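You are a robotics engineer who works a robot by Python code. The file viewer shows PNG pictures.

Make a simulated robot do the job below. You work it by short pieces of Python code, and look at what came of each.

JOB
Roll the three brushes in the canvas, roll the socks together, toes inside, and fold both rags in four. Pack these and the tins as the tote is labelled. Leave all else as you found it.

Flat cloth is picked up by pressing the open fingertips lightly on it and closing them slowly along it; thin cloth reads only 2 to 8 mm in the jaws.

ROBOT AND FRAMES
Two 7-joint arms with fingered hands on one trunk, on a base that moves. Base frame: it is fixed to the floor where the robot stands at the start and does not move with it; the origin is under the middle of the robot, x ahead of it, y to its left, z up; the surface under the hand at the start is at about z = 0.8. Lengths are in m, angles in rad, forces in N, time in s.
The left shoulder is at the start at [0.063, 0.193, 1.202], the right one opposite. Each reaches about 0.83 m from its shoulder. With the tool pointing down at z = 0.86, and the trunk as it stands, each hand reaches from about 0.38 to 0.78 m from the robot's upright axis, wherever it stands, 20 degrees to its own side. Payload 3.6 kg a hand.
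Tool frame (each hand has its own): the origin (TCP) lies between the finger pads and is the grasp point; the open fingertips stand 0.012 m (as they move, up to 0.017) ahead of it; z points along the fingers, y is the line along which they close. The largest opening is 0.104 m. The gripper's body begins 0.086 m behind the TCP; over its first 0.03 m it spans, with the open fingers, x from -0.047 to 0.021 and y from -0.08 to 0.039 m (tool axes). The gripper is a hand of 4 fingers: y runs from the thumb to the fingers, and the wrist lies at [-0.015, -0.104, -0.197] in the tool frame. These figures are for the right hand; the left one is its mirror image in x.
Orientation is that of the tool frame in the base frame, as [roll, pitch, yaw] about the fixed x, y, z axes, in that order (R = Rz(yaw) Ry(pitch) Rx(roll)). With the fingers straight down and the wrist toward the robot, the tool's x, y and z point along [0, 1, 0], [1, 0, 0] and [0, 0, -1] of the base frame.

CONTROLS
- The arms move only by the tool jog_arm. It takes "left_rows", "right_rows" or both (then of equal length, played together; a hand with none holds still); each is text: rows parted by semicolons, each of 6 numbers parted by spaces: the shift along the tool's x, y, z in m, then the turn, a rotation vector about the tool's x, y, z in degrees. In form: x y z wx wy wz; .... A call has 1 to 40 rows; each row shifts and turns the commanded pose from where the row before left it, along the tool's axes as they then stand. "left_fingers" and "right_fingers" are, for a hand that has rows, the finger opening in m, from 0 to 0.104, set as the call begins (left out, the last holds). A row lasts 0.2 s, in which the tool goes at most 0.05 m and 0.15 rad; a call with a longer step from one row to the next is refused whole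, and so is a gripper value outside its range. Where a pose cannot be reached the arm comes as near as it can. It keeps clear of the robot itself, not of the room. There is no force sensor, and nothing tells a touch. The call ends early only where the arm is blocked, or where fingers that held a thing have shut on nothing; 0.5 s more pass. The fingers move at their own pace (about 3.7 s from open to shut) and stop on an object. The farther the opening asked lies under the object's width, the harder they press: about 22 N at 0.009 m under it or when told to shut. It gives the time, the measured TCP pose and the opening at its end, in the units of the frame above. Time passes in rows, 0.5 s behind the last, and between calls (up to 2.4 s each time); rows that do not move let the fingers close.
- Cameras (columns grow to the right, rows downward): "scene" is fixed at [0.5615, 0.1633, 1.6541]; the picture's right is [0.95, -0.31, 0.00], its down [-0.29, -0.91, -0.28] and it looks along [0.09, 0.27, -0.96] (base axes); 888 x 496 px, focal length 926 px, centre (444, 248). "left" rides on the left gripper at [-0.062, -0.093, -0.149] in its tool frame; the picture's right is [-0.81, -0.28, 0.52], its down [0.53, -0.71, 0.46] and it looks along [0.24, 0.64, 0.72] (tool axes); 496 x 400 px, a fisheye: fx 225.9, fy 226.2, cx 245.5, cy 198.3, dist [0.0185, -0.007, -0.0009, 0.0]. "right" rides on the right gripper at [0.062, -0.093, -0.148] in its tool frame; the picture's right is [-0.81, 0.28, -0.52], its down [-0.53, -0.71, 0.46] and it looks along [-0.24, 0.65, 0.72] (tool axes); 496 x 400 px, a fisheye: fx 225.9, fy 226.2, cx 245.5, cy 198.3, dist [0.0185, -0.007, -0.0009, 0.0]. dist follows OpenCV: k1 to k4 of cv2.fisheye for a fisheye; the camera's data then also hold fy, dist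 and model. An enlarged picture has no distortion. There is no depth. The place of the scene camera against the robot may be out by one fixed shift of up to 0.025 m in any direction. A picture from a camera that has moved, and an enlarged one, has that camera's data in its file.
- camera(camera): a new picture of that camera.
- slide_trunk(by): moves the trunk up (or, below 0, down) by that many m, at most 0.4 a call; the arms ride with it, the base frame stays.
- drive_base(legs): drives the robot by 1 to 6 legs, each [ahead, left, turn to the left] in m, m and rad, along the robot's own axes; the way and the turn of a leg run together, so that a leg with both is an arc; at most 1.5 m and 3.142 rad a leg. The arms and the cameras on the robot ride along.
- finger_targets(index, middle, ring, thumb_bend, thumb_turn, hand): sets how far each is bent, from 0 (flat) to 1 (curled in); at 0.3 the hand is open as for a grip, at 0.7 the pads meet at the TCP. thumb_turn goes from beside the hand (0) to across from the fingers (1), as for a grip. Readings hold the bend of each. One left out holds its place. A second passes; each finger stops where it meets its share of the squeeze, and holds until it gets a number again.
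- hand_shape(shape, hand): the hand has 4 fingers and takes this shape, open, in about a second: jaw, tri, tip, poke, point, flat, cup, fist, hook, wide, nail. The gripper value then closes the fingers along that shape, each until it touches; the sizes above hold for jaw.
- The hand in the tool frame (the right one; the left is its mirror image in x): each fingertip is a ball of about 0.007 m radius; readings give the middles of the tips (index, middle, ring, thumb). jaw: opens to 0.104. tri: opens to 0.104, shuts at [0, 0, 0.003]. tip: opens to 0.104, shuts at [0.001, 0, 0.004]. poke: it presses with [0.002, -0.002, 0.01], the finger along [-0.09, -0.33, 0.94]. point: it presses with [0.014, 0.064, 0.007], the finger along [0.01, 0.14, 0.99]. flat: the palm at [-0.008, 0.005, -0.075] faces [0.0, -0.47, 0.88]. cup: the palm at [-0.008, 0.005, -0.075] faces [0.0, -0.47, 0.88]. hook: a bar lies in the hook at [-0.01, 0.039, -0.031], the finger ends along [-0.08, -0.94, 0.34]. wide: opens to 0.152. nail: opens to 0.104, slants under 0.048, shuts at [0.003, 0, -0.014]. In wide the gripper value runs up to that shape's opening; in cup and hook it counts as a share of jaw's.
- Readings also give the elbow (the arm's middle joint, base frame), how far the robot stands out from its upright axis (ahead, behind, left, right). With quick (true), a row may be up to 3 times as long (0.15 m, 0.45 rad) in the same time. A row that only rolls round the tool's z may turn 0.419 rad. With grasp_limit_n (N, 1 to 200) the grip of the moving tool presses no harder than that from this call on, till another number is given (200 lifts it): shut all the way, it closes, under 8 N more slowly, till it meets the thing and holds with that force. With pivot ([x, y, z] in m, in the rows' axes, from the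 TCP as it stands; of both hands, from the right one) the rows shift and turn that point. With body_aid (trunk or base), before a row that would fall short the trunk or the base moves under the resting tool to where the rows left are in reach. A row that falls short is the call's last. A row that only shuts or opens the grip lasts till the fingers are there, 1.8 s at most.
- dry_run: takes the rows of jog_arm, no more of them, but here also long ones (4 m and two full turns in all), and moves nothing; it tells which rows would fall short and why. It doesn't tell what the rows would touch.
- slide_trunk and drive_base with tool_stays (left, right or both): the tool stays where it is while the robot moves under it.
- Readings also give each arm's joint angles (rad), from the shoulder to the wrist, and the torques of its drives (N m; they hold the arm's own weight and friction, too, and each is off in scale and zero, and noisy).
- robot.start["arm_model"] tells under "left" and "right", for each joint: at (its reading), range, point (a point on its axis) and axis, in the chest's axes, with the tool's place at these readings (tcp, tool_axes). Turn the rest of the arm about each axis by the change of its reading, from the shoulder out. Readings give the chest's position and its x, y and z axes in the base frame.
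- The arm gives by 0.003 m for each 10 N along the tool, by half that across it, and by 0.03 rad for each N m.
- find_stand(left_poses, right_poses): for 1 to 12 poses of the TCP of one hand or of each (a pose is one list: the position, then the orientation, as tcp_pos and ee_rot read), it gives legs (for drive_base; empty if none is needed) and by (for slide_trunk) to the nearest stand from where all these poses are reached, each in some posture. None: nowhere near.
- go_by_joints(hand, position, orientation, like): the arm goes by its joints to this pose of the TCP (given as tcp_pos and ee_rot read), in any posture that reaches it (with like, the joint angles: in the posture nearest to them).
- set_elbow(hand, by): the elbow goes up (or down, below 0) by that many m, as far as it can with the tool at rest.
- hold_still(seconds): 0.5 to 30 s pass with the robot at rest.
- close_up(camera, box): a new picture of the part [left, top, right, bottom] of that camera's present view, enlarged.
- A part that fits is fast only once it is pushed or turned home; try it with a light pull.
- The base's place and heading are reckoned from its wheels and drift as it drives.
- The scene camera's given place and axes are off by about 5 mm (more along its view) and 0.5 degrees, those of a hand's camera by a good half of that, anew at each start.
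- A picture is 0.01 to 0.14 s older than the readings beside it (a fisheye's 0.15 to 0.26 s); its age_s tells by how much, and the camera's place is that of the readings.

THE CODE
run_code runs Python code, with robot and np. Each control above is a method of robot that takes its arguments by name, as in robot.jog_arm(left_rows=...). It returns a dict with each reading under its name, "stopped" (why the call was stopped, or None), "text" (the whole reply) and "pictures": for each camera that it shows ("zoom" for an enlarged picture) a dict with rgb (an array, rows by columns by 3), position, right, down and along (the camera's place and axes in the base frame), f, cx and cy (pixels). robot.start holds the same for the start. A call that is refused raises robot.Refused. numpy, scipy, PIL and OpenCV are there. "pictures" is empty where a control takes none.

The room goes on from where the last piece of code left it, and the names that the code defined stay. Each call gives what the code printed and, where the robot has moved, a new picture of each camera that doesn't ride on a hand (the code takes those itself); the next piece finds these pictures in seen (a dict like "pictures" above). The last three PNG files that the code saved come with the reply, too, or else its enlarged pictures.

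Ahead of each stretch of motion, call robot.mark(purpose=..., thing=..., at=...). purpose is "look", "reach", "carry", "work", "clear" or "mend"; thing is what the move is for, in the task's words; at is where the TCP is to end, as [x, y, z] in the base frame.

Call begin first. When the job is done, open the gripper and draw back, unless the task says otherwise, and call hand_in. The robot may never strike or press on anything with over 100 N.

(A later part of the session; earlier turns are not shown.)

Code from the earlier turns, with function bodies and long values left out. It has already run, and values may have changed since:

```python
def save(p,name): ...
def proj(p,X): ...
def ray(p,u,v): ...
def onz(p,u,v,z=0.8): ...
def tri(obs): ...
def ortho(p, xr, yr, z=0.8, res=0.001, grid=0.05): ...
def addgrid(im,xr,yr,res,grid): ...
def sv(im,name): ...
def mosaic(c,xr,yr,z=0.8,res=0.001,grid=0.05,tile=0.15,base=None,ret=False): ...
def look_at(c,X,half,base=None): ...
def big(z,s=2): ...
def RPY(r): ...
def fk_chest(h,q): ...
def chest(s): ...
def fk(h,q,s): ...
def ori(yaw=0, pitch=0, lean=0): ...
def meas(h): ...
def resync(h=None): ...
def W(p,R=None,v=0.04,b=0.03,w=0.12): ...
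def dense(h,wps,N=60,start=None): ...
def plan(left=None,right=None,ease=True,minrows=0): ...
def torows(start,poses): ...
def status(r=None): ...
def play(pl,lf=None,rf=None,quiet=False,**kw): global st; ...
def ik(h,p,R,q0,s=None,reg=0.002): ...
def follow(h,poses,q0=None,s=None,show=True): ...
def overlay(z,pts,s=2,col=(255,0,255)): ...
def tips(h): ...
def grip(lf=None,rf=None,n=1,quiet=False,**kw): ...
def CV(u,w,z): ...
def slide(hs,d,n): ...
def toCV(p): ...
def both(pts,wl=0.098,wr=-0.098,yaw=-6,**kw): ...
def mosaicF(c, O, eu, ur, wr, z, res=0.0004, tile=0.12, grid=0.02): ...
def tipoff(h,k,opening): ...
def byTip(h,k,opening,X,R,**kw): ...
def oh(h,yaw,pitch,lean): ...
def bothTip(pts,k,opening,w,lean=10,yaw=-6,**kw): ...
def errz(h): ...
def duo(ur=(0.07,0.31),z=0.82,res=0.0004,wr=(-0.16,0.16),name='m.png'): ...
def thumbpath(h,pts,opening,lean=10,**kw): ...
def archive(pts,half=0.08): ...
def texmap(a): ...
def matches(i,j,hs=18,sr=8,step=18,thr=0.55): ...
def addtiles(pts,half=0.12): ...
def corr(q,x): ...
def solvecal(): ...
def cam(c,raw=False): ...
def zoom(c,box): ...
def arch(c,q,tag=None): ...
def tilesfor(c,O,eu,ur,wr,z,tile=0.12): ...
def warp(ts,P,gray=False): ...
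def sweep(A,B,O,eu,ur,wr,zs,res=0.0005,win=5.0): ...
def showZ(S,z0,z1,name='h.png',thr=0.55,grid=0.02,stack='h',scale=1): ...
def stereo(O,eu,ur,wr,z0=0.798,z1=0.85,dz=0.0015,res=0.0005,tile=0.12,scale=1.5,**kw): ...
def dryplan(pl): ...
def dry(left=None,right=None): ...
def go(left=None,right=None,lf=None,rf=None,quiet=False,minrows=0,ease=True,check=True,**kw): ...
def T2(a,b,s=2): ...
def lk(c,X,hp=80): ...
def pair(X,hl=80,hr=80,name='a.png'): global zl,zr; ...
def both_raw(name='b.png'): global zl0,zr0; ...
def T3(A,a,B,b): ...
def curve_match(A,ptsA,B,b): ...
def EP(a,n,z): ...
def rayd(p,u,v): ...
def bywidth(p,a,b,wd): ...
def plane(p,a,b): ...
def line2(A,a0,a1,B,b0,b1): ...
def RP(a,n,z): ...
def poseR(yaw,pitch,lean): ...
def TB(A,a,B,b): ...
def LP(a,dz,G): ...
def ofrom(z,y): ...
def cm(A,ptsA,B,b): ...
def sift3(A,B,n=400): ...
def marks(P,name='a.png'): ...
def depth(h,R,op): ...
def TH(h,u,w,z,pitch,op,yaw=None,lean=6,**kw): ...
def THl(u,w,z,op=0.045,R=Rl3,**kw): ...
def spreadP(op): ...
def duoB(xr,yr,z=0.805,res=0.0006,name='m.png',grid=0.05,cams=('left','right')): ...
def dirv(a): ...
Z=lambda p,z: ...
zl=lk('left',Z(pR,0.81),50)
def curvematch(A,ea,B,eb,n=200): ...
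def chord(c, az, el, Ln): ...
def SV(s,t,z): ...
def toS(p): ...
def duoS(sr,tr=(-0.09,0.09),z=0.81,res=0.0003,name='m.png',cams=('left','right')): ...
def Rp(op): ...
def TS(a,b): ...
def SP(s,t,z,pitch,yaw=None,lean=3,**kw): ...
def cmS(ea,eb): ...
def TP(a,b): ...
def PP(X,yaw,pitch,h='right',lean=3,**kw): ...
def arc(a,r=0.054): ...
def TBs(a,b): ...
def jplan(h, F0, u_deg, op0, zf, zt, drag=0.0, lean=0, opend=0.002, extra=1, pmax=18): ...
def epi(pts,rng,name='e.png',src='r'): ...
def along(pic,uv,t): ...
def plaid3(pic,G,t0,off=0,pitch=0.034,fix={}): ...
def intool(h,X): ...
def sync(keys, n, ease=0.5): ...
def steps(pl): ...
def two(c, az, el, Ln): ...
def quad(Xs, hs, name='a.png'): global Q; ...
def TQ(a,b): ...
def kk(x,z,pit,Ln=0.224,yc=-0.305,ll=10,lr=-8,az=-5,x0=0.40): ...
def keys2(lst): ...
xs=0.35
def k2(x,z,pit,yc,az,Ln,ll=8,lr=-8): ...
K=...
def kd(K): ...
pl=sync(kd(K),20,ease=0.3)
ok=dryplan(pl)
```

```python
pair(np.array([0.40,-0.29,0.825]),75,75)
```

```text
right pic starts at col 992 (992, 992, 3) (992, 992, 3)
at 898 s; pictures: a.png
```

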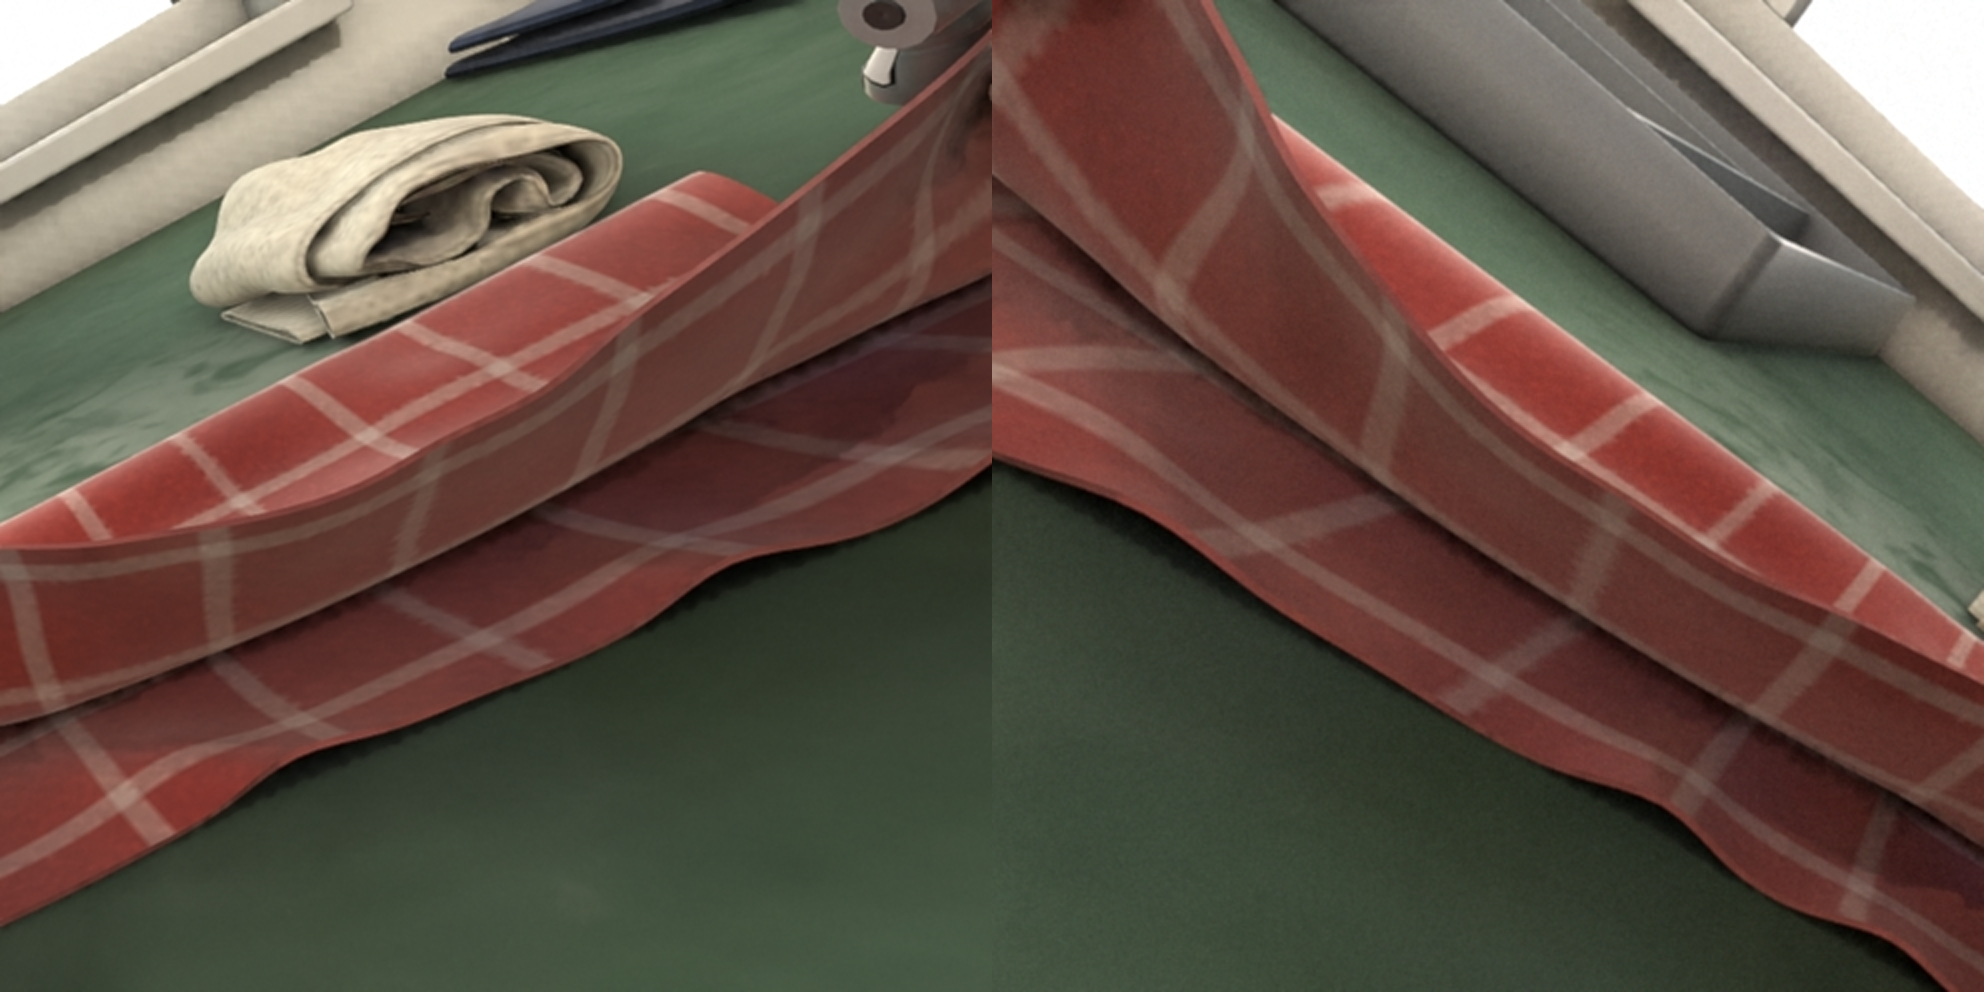

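```python
for nm,a,b in [('t0c4',(428,478),(1610,520)),('t1c4',(403,560),(1585,600)),('t0c3',(217,550),(1395,345)),('t1c3',(220,640),(1378,460)),('t0c5',(625,357),(1832,640)),('t1c5',(585,470),(1760,712)),('t0c2',(22,572),(1250,135)),('t1c2',(47,698),(1175,295)),('top c4',(370,440),(1710,545)),('top c3',(243,503),(1572,450)),('b0c4',(490,638),(1495,680))]:
    print(nm,TBs(a,b))
```

```text
t0c4 (array([ 0.3736, -0.288 ,  0.8371]), array([0.0007, 0.0007]))
t1c4 (array([ 0.3924, -0.2885,  0.8135]), array([0.0005, 0.0005]))
t0c3 (array([ 0.3769, -0.2542,  0.8401]), array([0.0004, 0.0004]))
t1c3 (array([ 0.3947, -0.2528,  0.8139]), array([0.0007, 0.0007]))
t0c5 (array([ 0.3761, -0.3237,  0.8397]), array([0.0009, 0.0009]))
t1c5 (array([ 0.391 , -0.3228,  0.8142]), array([0., 0.]))
t0c2 (array([ 0.3871, -0.2244,  0.8487]), array([0.0009, 0.0009]))
t1c2 (array([ 0.4009, -0.2183,  0.8157]), array([0.0011, 0.0011]))
top c4 (array([ 0.4048, -0.2973,  0.8311]), array([0.0005, 0.0005]))
top c3 (array([ 0.405 , -0.2707,  0.8312]), array([0.0005, 0.0005]))
b0c4 (array([ 0.375 , -0.2885,  0.8036]), array([0.0002, 0.0002]))
at 898 s; pictures: none, as the robot has not moved
```

```python
K=[k2(0.432,0.882,30,-0.291,-1.5,0.234),k2(0.472,0.912,22,-0.291,-1.5,0.234),k2(0.441,0.878,30,-0.291,-1.5,0.234),k2(0.410,0.847,37,-0.2905,-1.5,0.234),k2(0.385,0.826,42,-0.2905,-1.5,0.235)]
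pl=sync(kd(K),20,ease=0.3); steps(pl); ok=dryplan(pl); print(ok)
if ok:
    robot.mark(purpose='mend',thing='red rag',at=list(map(float,pl['right'][-1][0])))
    try: play(pl)
    except Exception as e: print(e)
    both_raw()
    pair(np.array([0.39,-0.29,0.815]),85,85)
```

```text
left max step 0.0176 max rot 0.041
right max step 0.0176 max rot 0.041
dist [0.234 0.234 0.234 0.234 0.234 0.234 0.234 0.234 0.234 0.234 0.234 0.234 0.234 0.234 0.234 0.234 0.234 0.234 0.235 0.235]
True
left: p=[ 0.3887 -0.173   0.8258] err=[ 0.6  0.  -0.2]mm 0.2deg open=0.0 q=[ 0.52  1.1  -1.02  2.07 -1.03 -0.94  2.08]
right: p=[ 0.3816 -0.4075  0.8256] err=[-0.3  0.5 -0.4]mm 0.2deg open=0.0 q=[ 1.49  0.28 -2.13  1.88 -0.42 -1.83  1.97]
t 905.2 stopped None chest [-0.0379, -0.3607, 1.2111] base [-0.081, -0.3565, -0.098]
right pic starts at col 992 (992, 992, 3) (992, 992, 3)
at 907 s; pictures: scene, b.png, a.png
```

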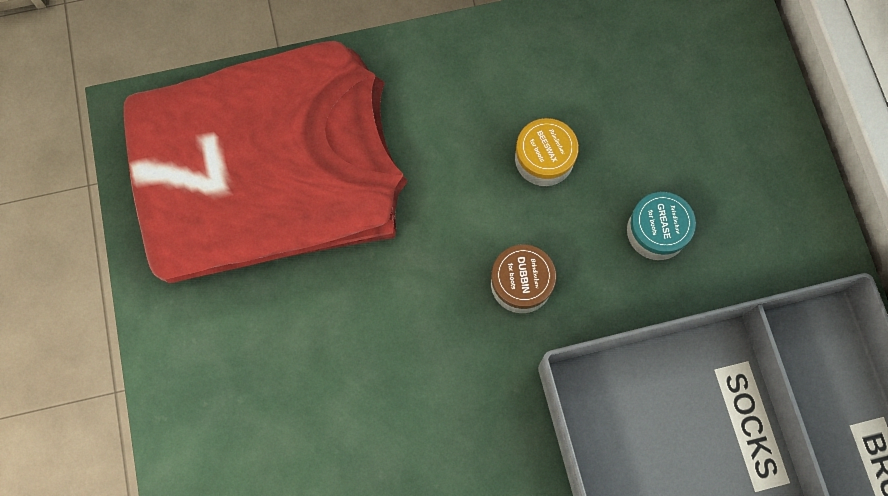

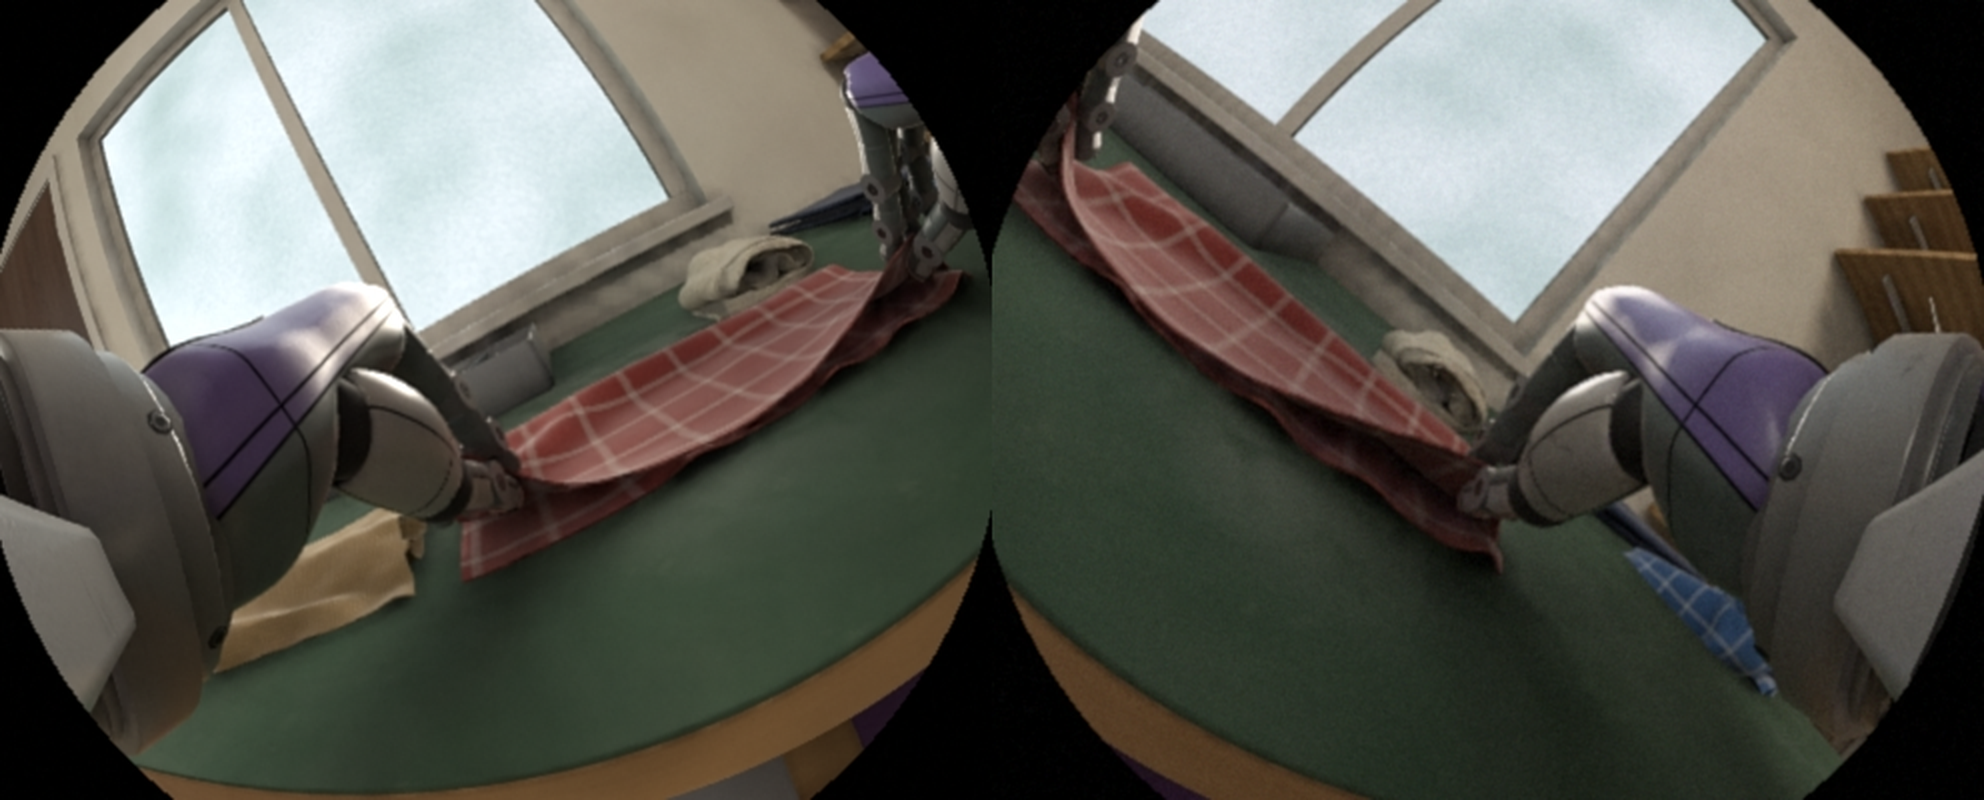

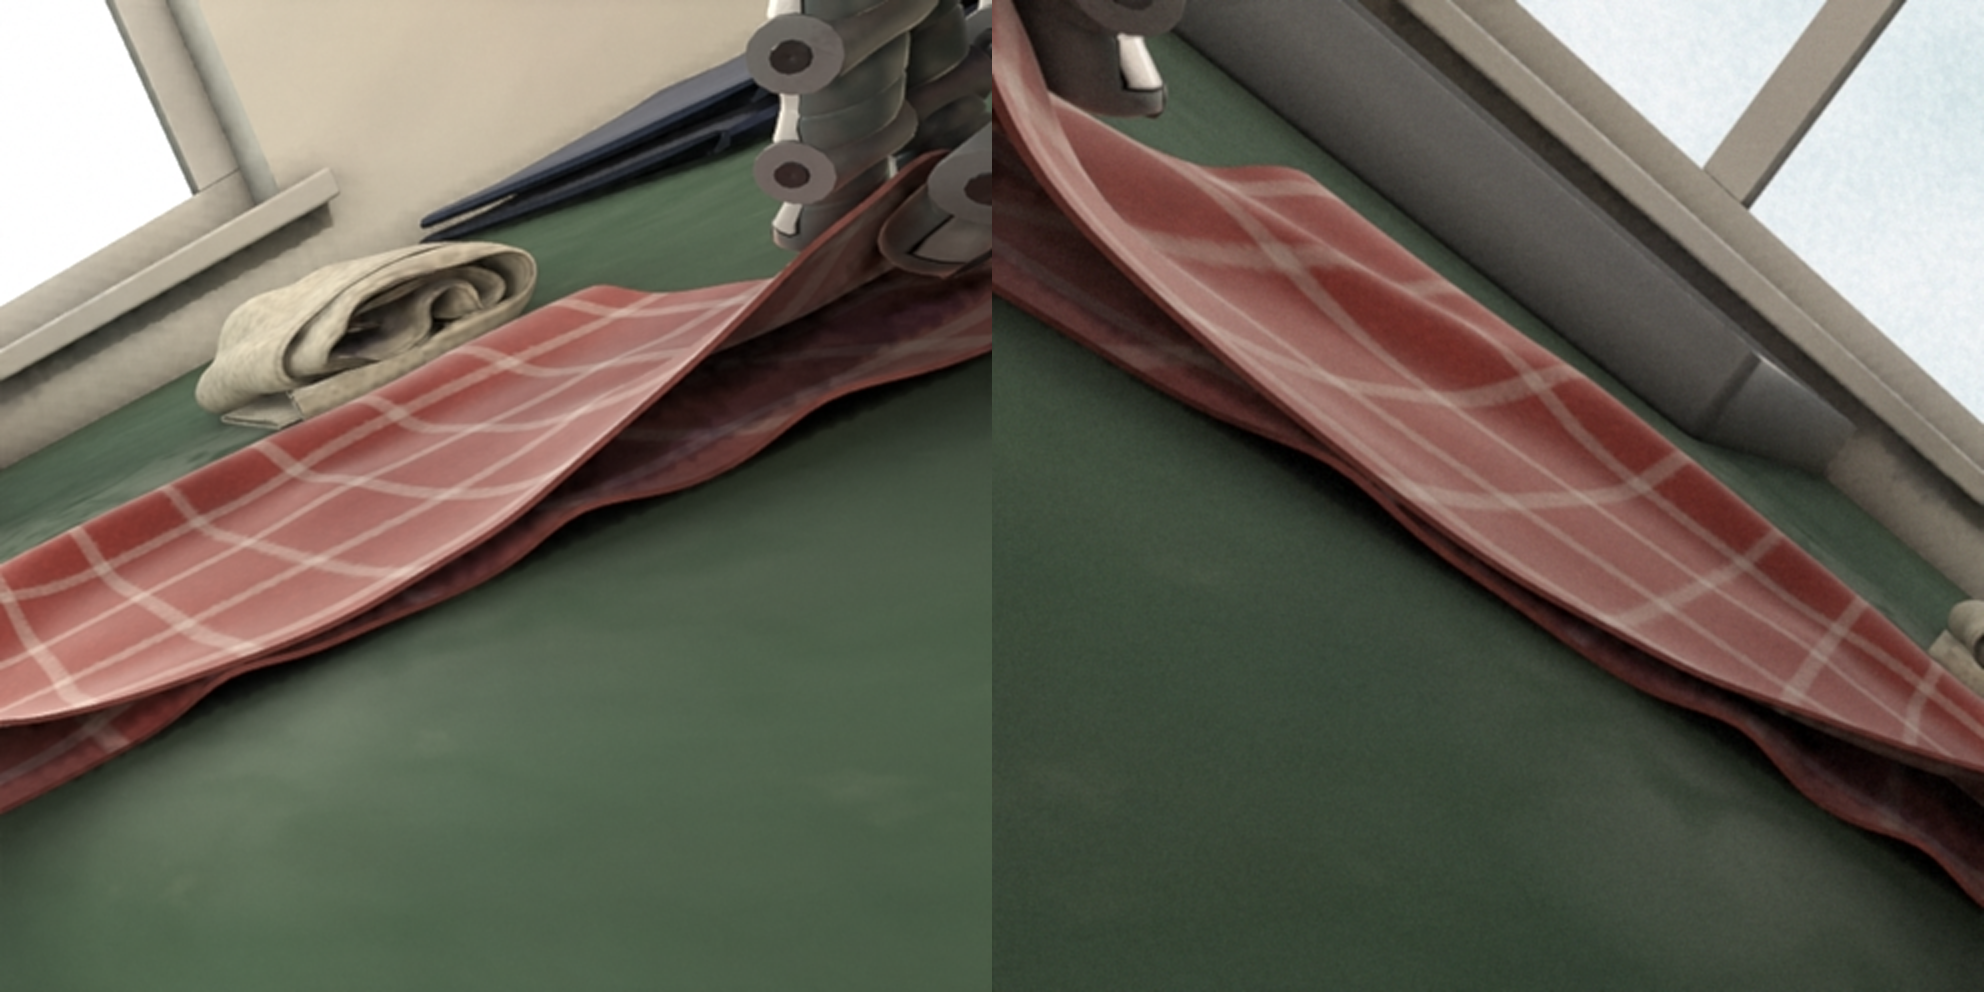

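```python
robot.mark(purpose='clear',thing='red rag',at=[0.36,-0.41,0.84])
try: grip(lf=0.017,rf=0.017,quiet=True)
except Exception as e: print(e)
a1,b1=k2(0.352,0.833,42,-0.2905,-1.5,0.24)
a1['v']=b1['v']=0.015
wl=[a1,W([0.375,-0.16,0.90],oh('left',-25,25,6)),W([0.425,-0.16,0.90],oh('left',-88,5,0))]
wr=[b1,W([0.37,-0.44,0.90],oh('right',5,25,5)),W([0.47,-0.50,0.93],oh('right',25,0,8))]
print(dry(wl,wr))
```

```text
True
at 908 s; pictures: scene
```

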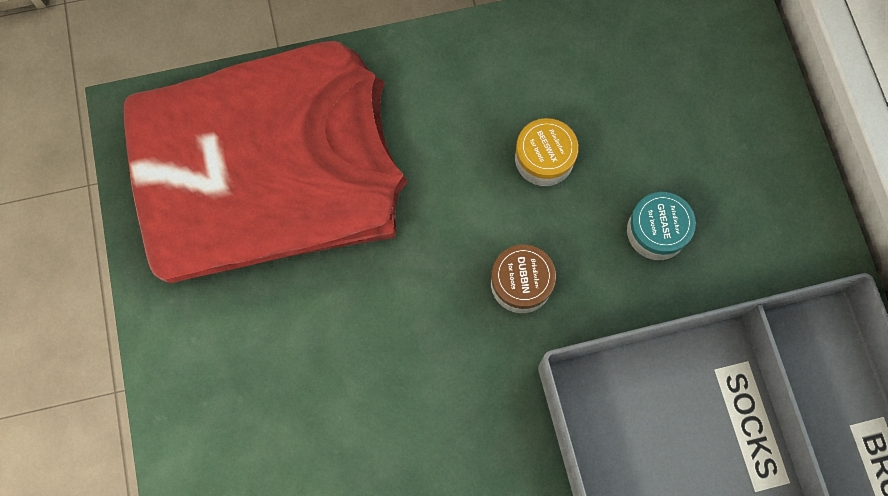

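```python
go(left=wl[:1],right=wr[:1],quiet=True)
robot.mark(purpose='reach',thing='red rag',at=[0.425,-0.16,0.90])
go(left=wl[1:],right=wr[1:],lf=0.055)
both_raw()
duoB((0.32,0.56),(-0.47,-0.11),0.805,0.0004,grid=0.02)
```

```text
left: p=[ 0.426  -0.1605  0.901 ] err=[ 1.  -0.5  1. ]mm 0.2deg open=0.0542 q=[ 1.69  1.11 -1.5   1.54  2.15 -1.03 -1.28]
right: p=[ 0.4707 -0.5001  0.93  ] err=[ 0.7 -0.1  0. ]mm 0.2deg open=0.0183 q=[ 2.21  0.7  -2.11  1.7   1.41 -0.52  0.65]
t 913.5 stopped None chest [-0.0379, -0.3608, 1.2114] base [-0.081, -0.3565, -0.098]
at 913 s; pictures: scene, b.png, m.png
```

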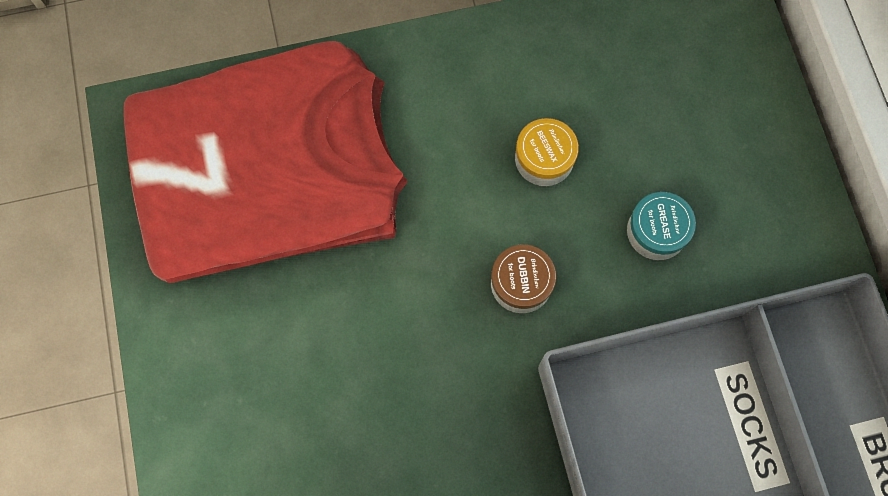

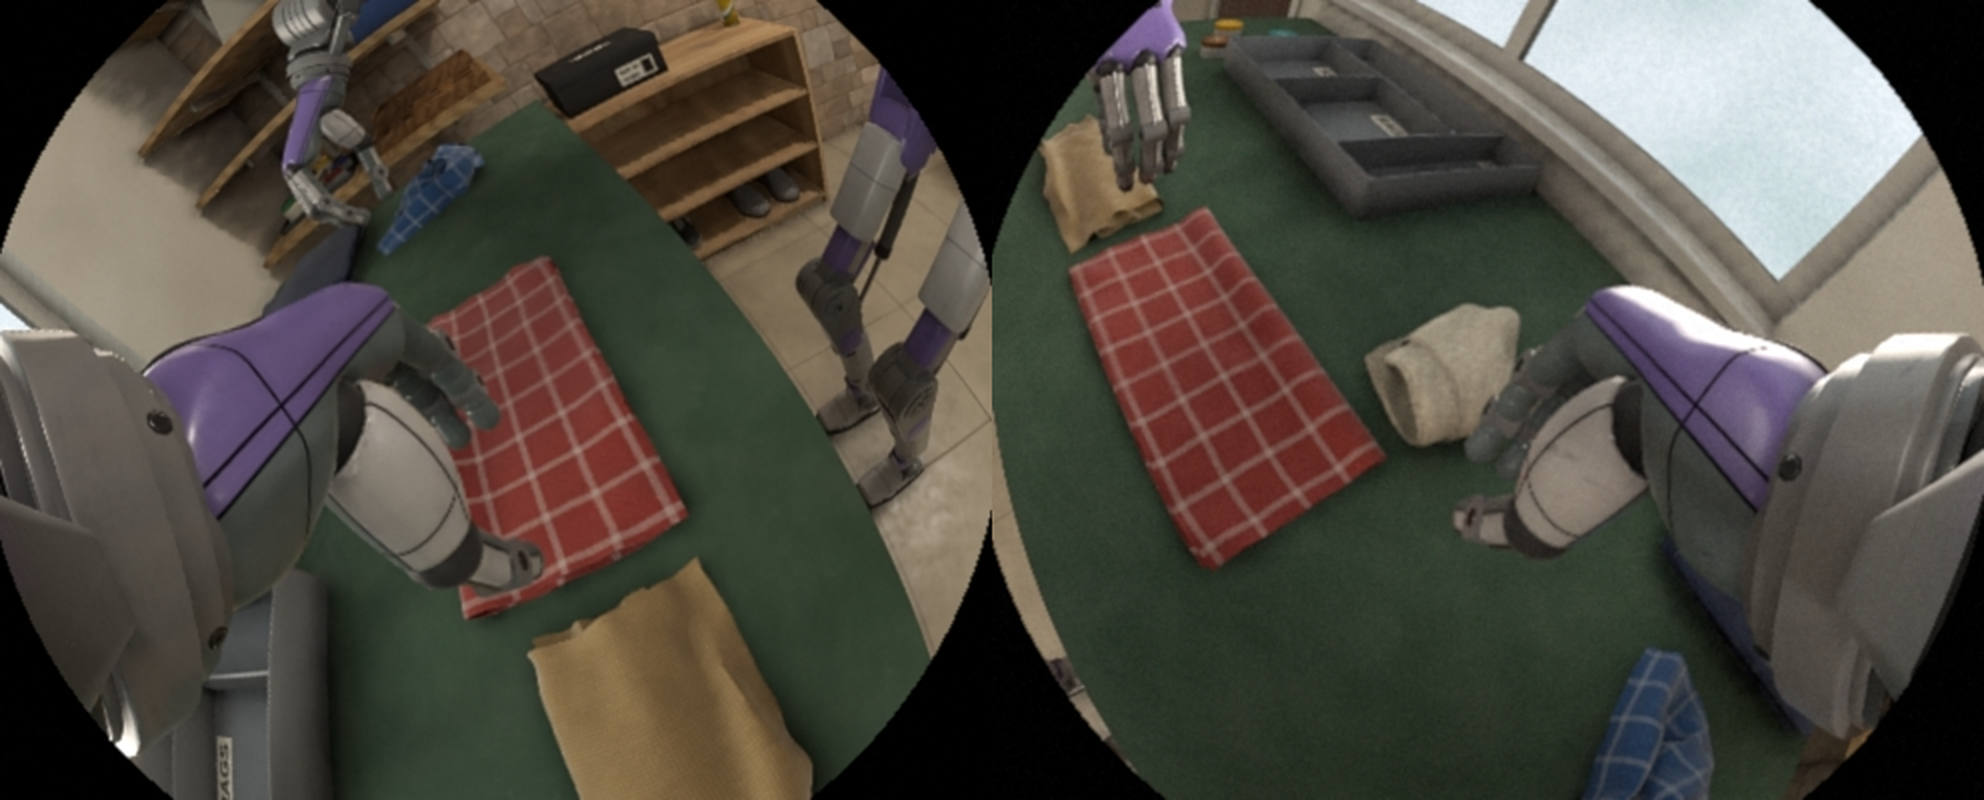

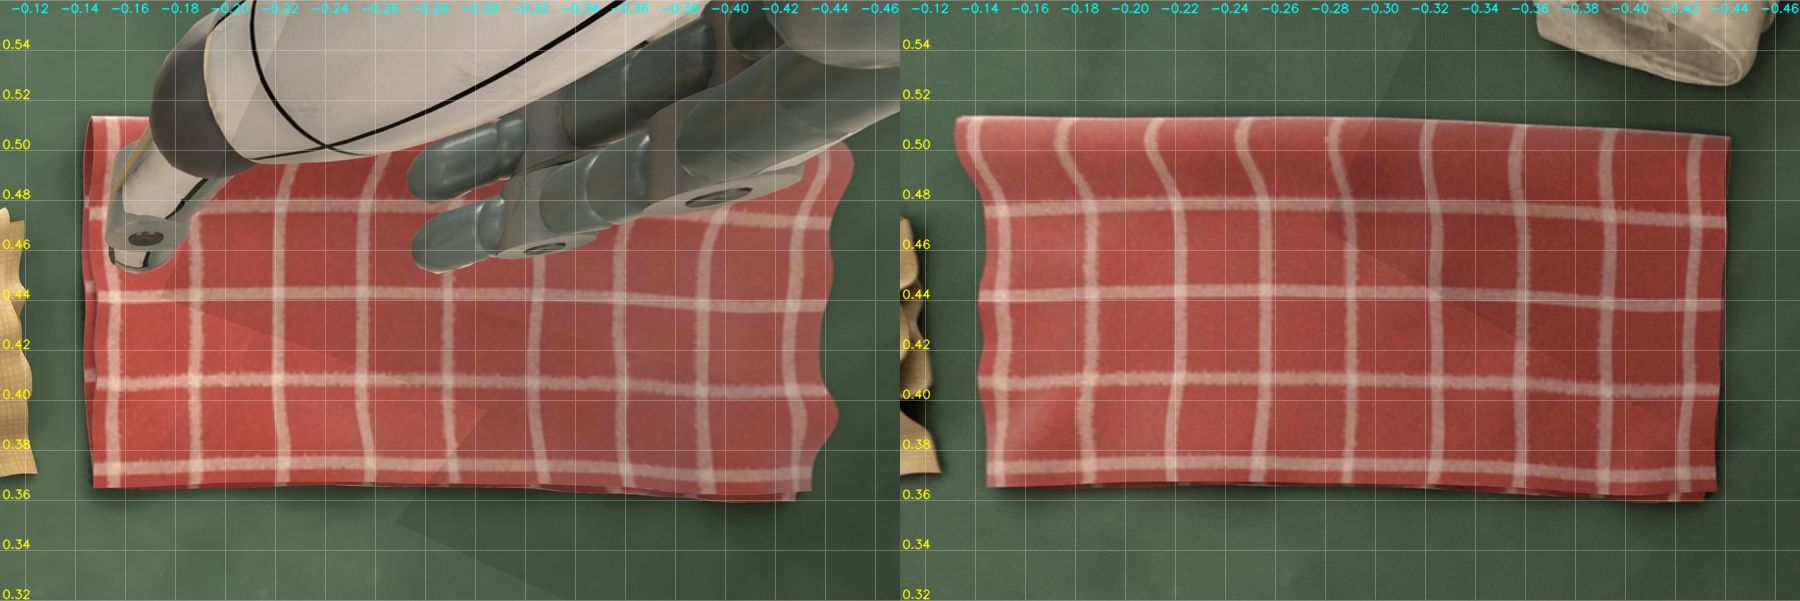

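```python
pair(np.array([0.425,-0.155,0.805]),55,28)
```

```text
right pic starts at col 992 (992, 992, 3) (992, 992, 3)
at 913 s; pictures: a.png
```

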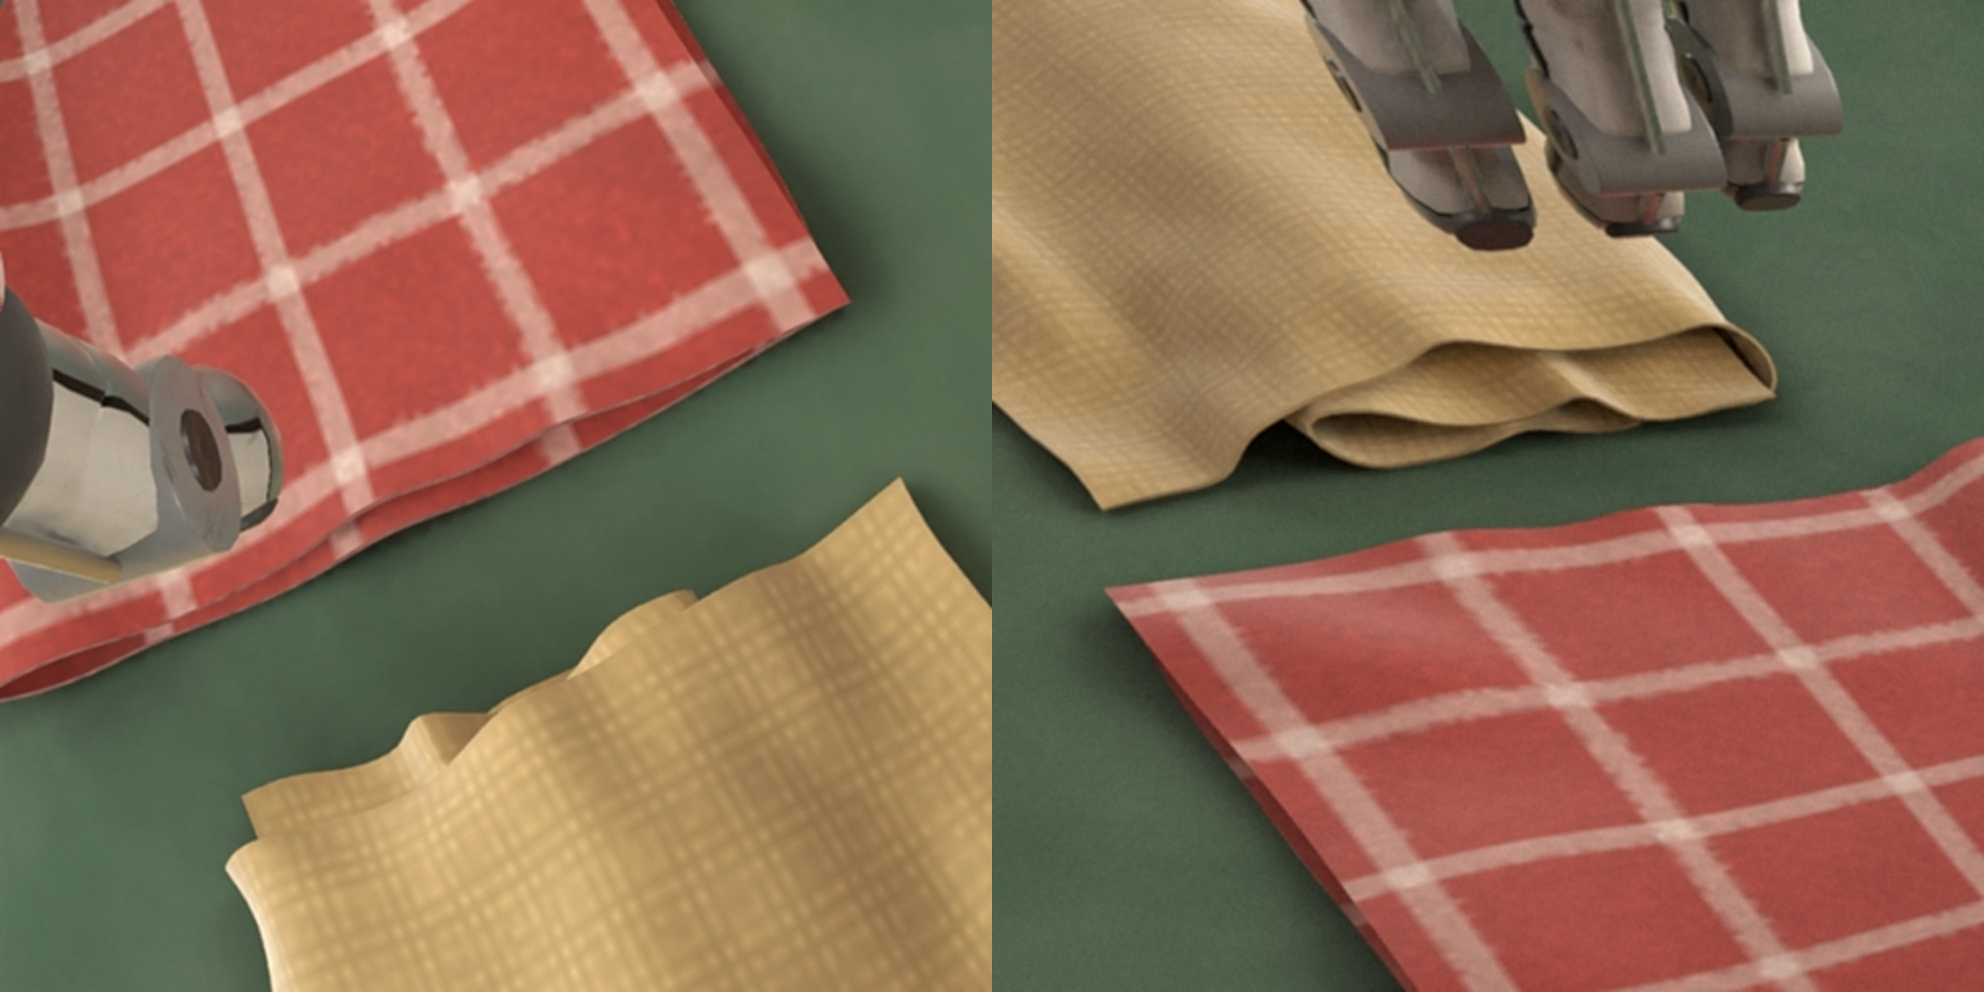

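```python
for nm,a,b in [('corner',(848,301),(1106,590)),('00',(770,275),(1180,595)),('01',(555,375),(1452,562)),('02',(347,465),(1690,535)),('10',(657,90),(1303,742)),('11',(466,190),(1568,695)),('12',(283,280),(1797,657)),('21',(395,30),(1673,830)),('22',(228,120),(1903,778)),('canv corner',(900,480),(1108,510)),('canv fold',(228,865),(1735,325))]:
    print(nm,TBs(a,b))
print('bottom edge',onz(zl,565/2,460/2,0.803).round(4),onz(zl,450/2,505/2,0.803).round(4),onz(zl,345/2,555/2,0.803).round(4))
```

```text
corner (array([ 0.3652, -0.1468,  0.8062]), array([0.0002, 0.0002]))
00 (array([ 0.3725, -0.1534,  0.8088]), array([0.0003, 0.0003]))
01 (array([ 0.4061, -0.1535,  0.8083]), array([0.0005, 0.0005]))
02 (array([ 0.4406, -0.1543,  0.8082]), array([0.0003, 0.0003]))
10 (array([ 0.374 , -0.1875,  0.8064]), array([0.0004, 0.0004]))
11 (array([ 0.4079, -0.1872,  0.8061]), array([0.0005, 0.0005]))
12 (array([ 0.4422, -0.1876,  0.8059]), array([0.0004, 0.0004]))
21 (array([ 0.4083, -0.2213,  0.8049]), array([0.0004, 0.0004]))
22 (array([ 0.4434, -0.2215,  0.8049]), array([0.0006, 0.0006]))
canv corner (array([ 0.3714, -0.1247,  0.8036]), array([0.0005, 0.0005]))
canv fold (array([ 0.4703, -0.1089,  0.818 ]), array([0.0002, 0.0002]))
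bottom edge [ 0.4103 -0.144   0.803 ] [ 0.4288 -0.1448  0.803 ] [ 0.4468 -0.1443  0.803 ]
at 913 s; pictures: none, as the robot has not moved
```

```python
Rg=oh('left',-90,4.5,0)
Fm=np.array([0.42,-0.2045,0.812])
Pg=Fm-Rg@np.array([0,0.035,0.004])
robot.mark(purpose='reach',thing='red rag',at=list(map(float,Pg)))
go(left=[W(Pg+[0,0,0.02],Rg),W(Pg,Rg,v=0.008)],lf=0.055)
print(tips('left'))
pair(np.array([0.425,-0.165,0.81]),70,35)
```

```text
left: p=[ 0.4212 -0.1696  0.815 ] err=[ 1.2 -0.3  1.8]mm 0.2deg open=0.0542 q=[ 1.55  1.01 -1.54  1.41  2.17 -0.93 -1.45]
right: p=[ 0.4704 -0.5001  0.9294] err=[ 0.4 -0.1 -0.6]mm 0.2deg open=0.0183 q=[ 2.21  0.7  -2.11  1.7   1.4  -0.52  0.65]
t 914.9 stopped None chest [-0.0378, -0.3609, 1.2103] base [-0.081, -0.3565, -0.098]
[[ 0.41530291 -0.20391308  0.81395757]
 [ 0.43200401 -0.20425363  0.81408945]
 [ 0.44960567 -0.20478087  0.81684509]
 [ 0.42129445 -0.13441605  0.80965017]]
right pic starts at col 992 (992, 992, 3) (992, 992, 3)
at 915 s; pictures: scene, a.png
```

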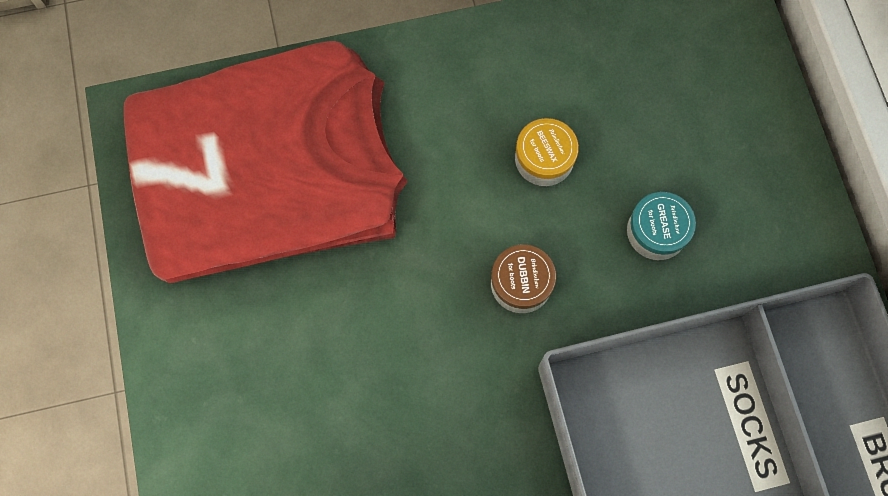

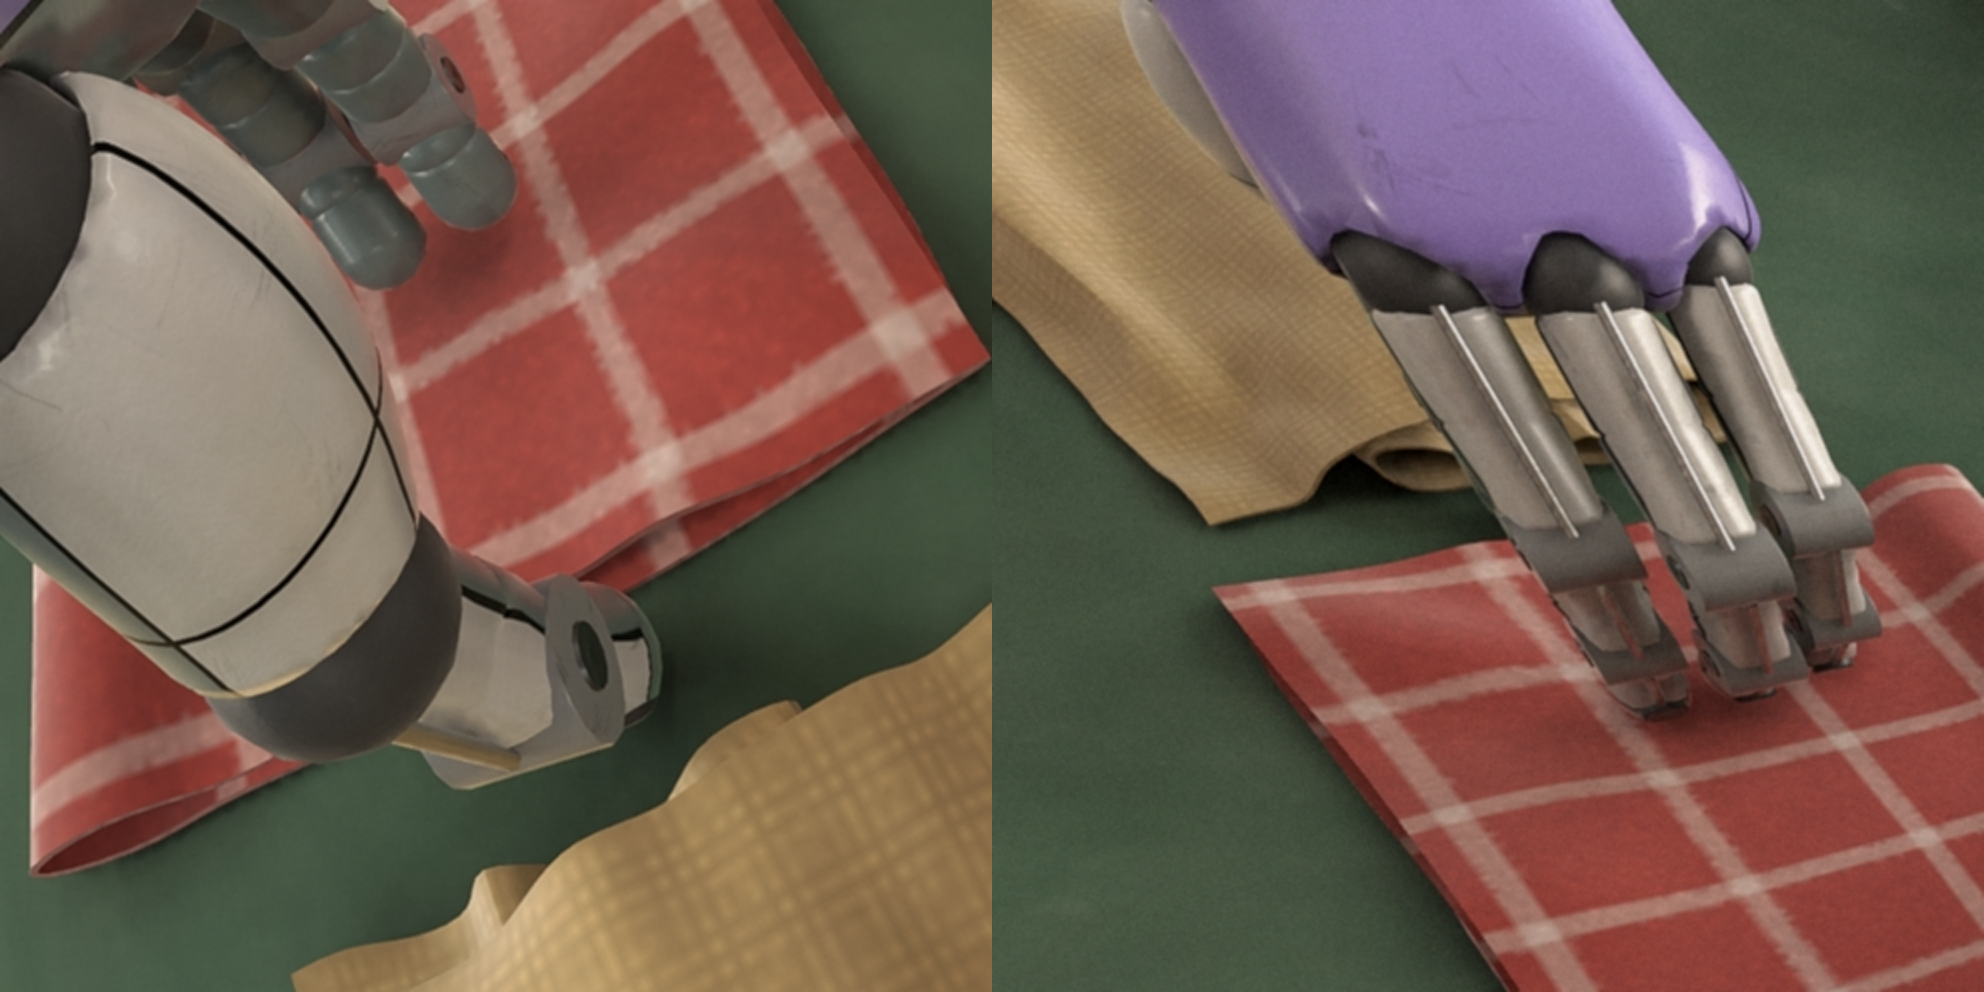

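```python
pl=jplan('left',[0.42,-0.2045,0],-90,0.0542,0.8118,0.8072,drag=0.0,pmax=14)
robot.mark(purpose='work',thing='red rag',at=list(map(float,pl[-1][0])))
play({'left':pl},lf=0.0,grasp_limit_n=15)
print(tips('left'))
pair(np.array([0.425,-0.19,0.815]),75,40)
```

```text
left: p=[ 0.4227 -0.191   0.8216] err=[2.7 4.3 8. ]mm 1.9deg open=0.0351 q=[ 1.48  1.   -1.46  1.38  2.3  -0.93 -1.56]
right: p=[ 0.4694 -0.4998  0.9296] err=[-0.6  0.2 -0.4]mm 0.3deg open=0.0183 q=[ 2.21  0.7  -2.11  1.7   1.4  -0.52  0.65]
t 917.6 stopped None chest [-0.0389, -0.3606, 1.2103] base [-0.081, -0.3565, -0.098]
[[ 0.41790893 -0.18948716  0.81877741]
 [ 0.43322109 -0.19029634  0.81795699]
 [ 0.45139841 -0.19037365  0.82140216]
 [ 0.42145931 -0.14375699  0.8087342 ]]
right pic starts at col 992 (992, 992, 3) (992, 992, 3)
at 918 s; pictures: scene, a.png
```

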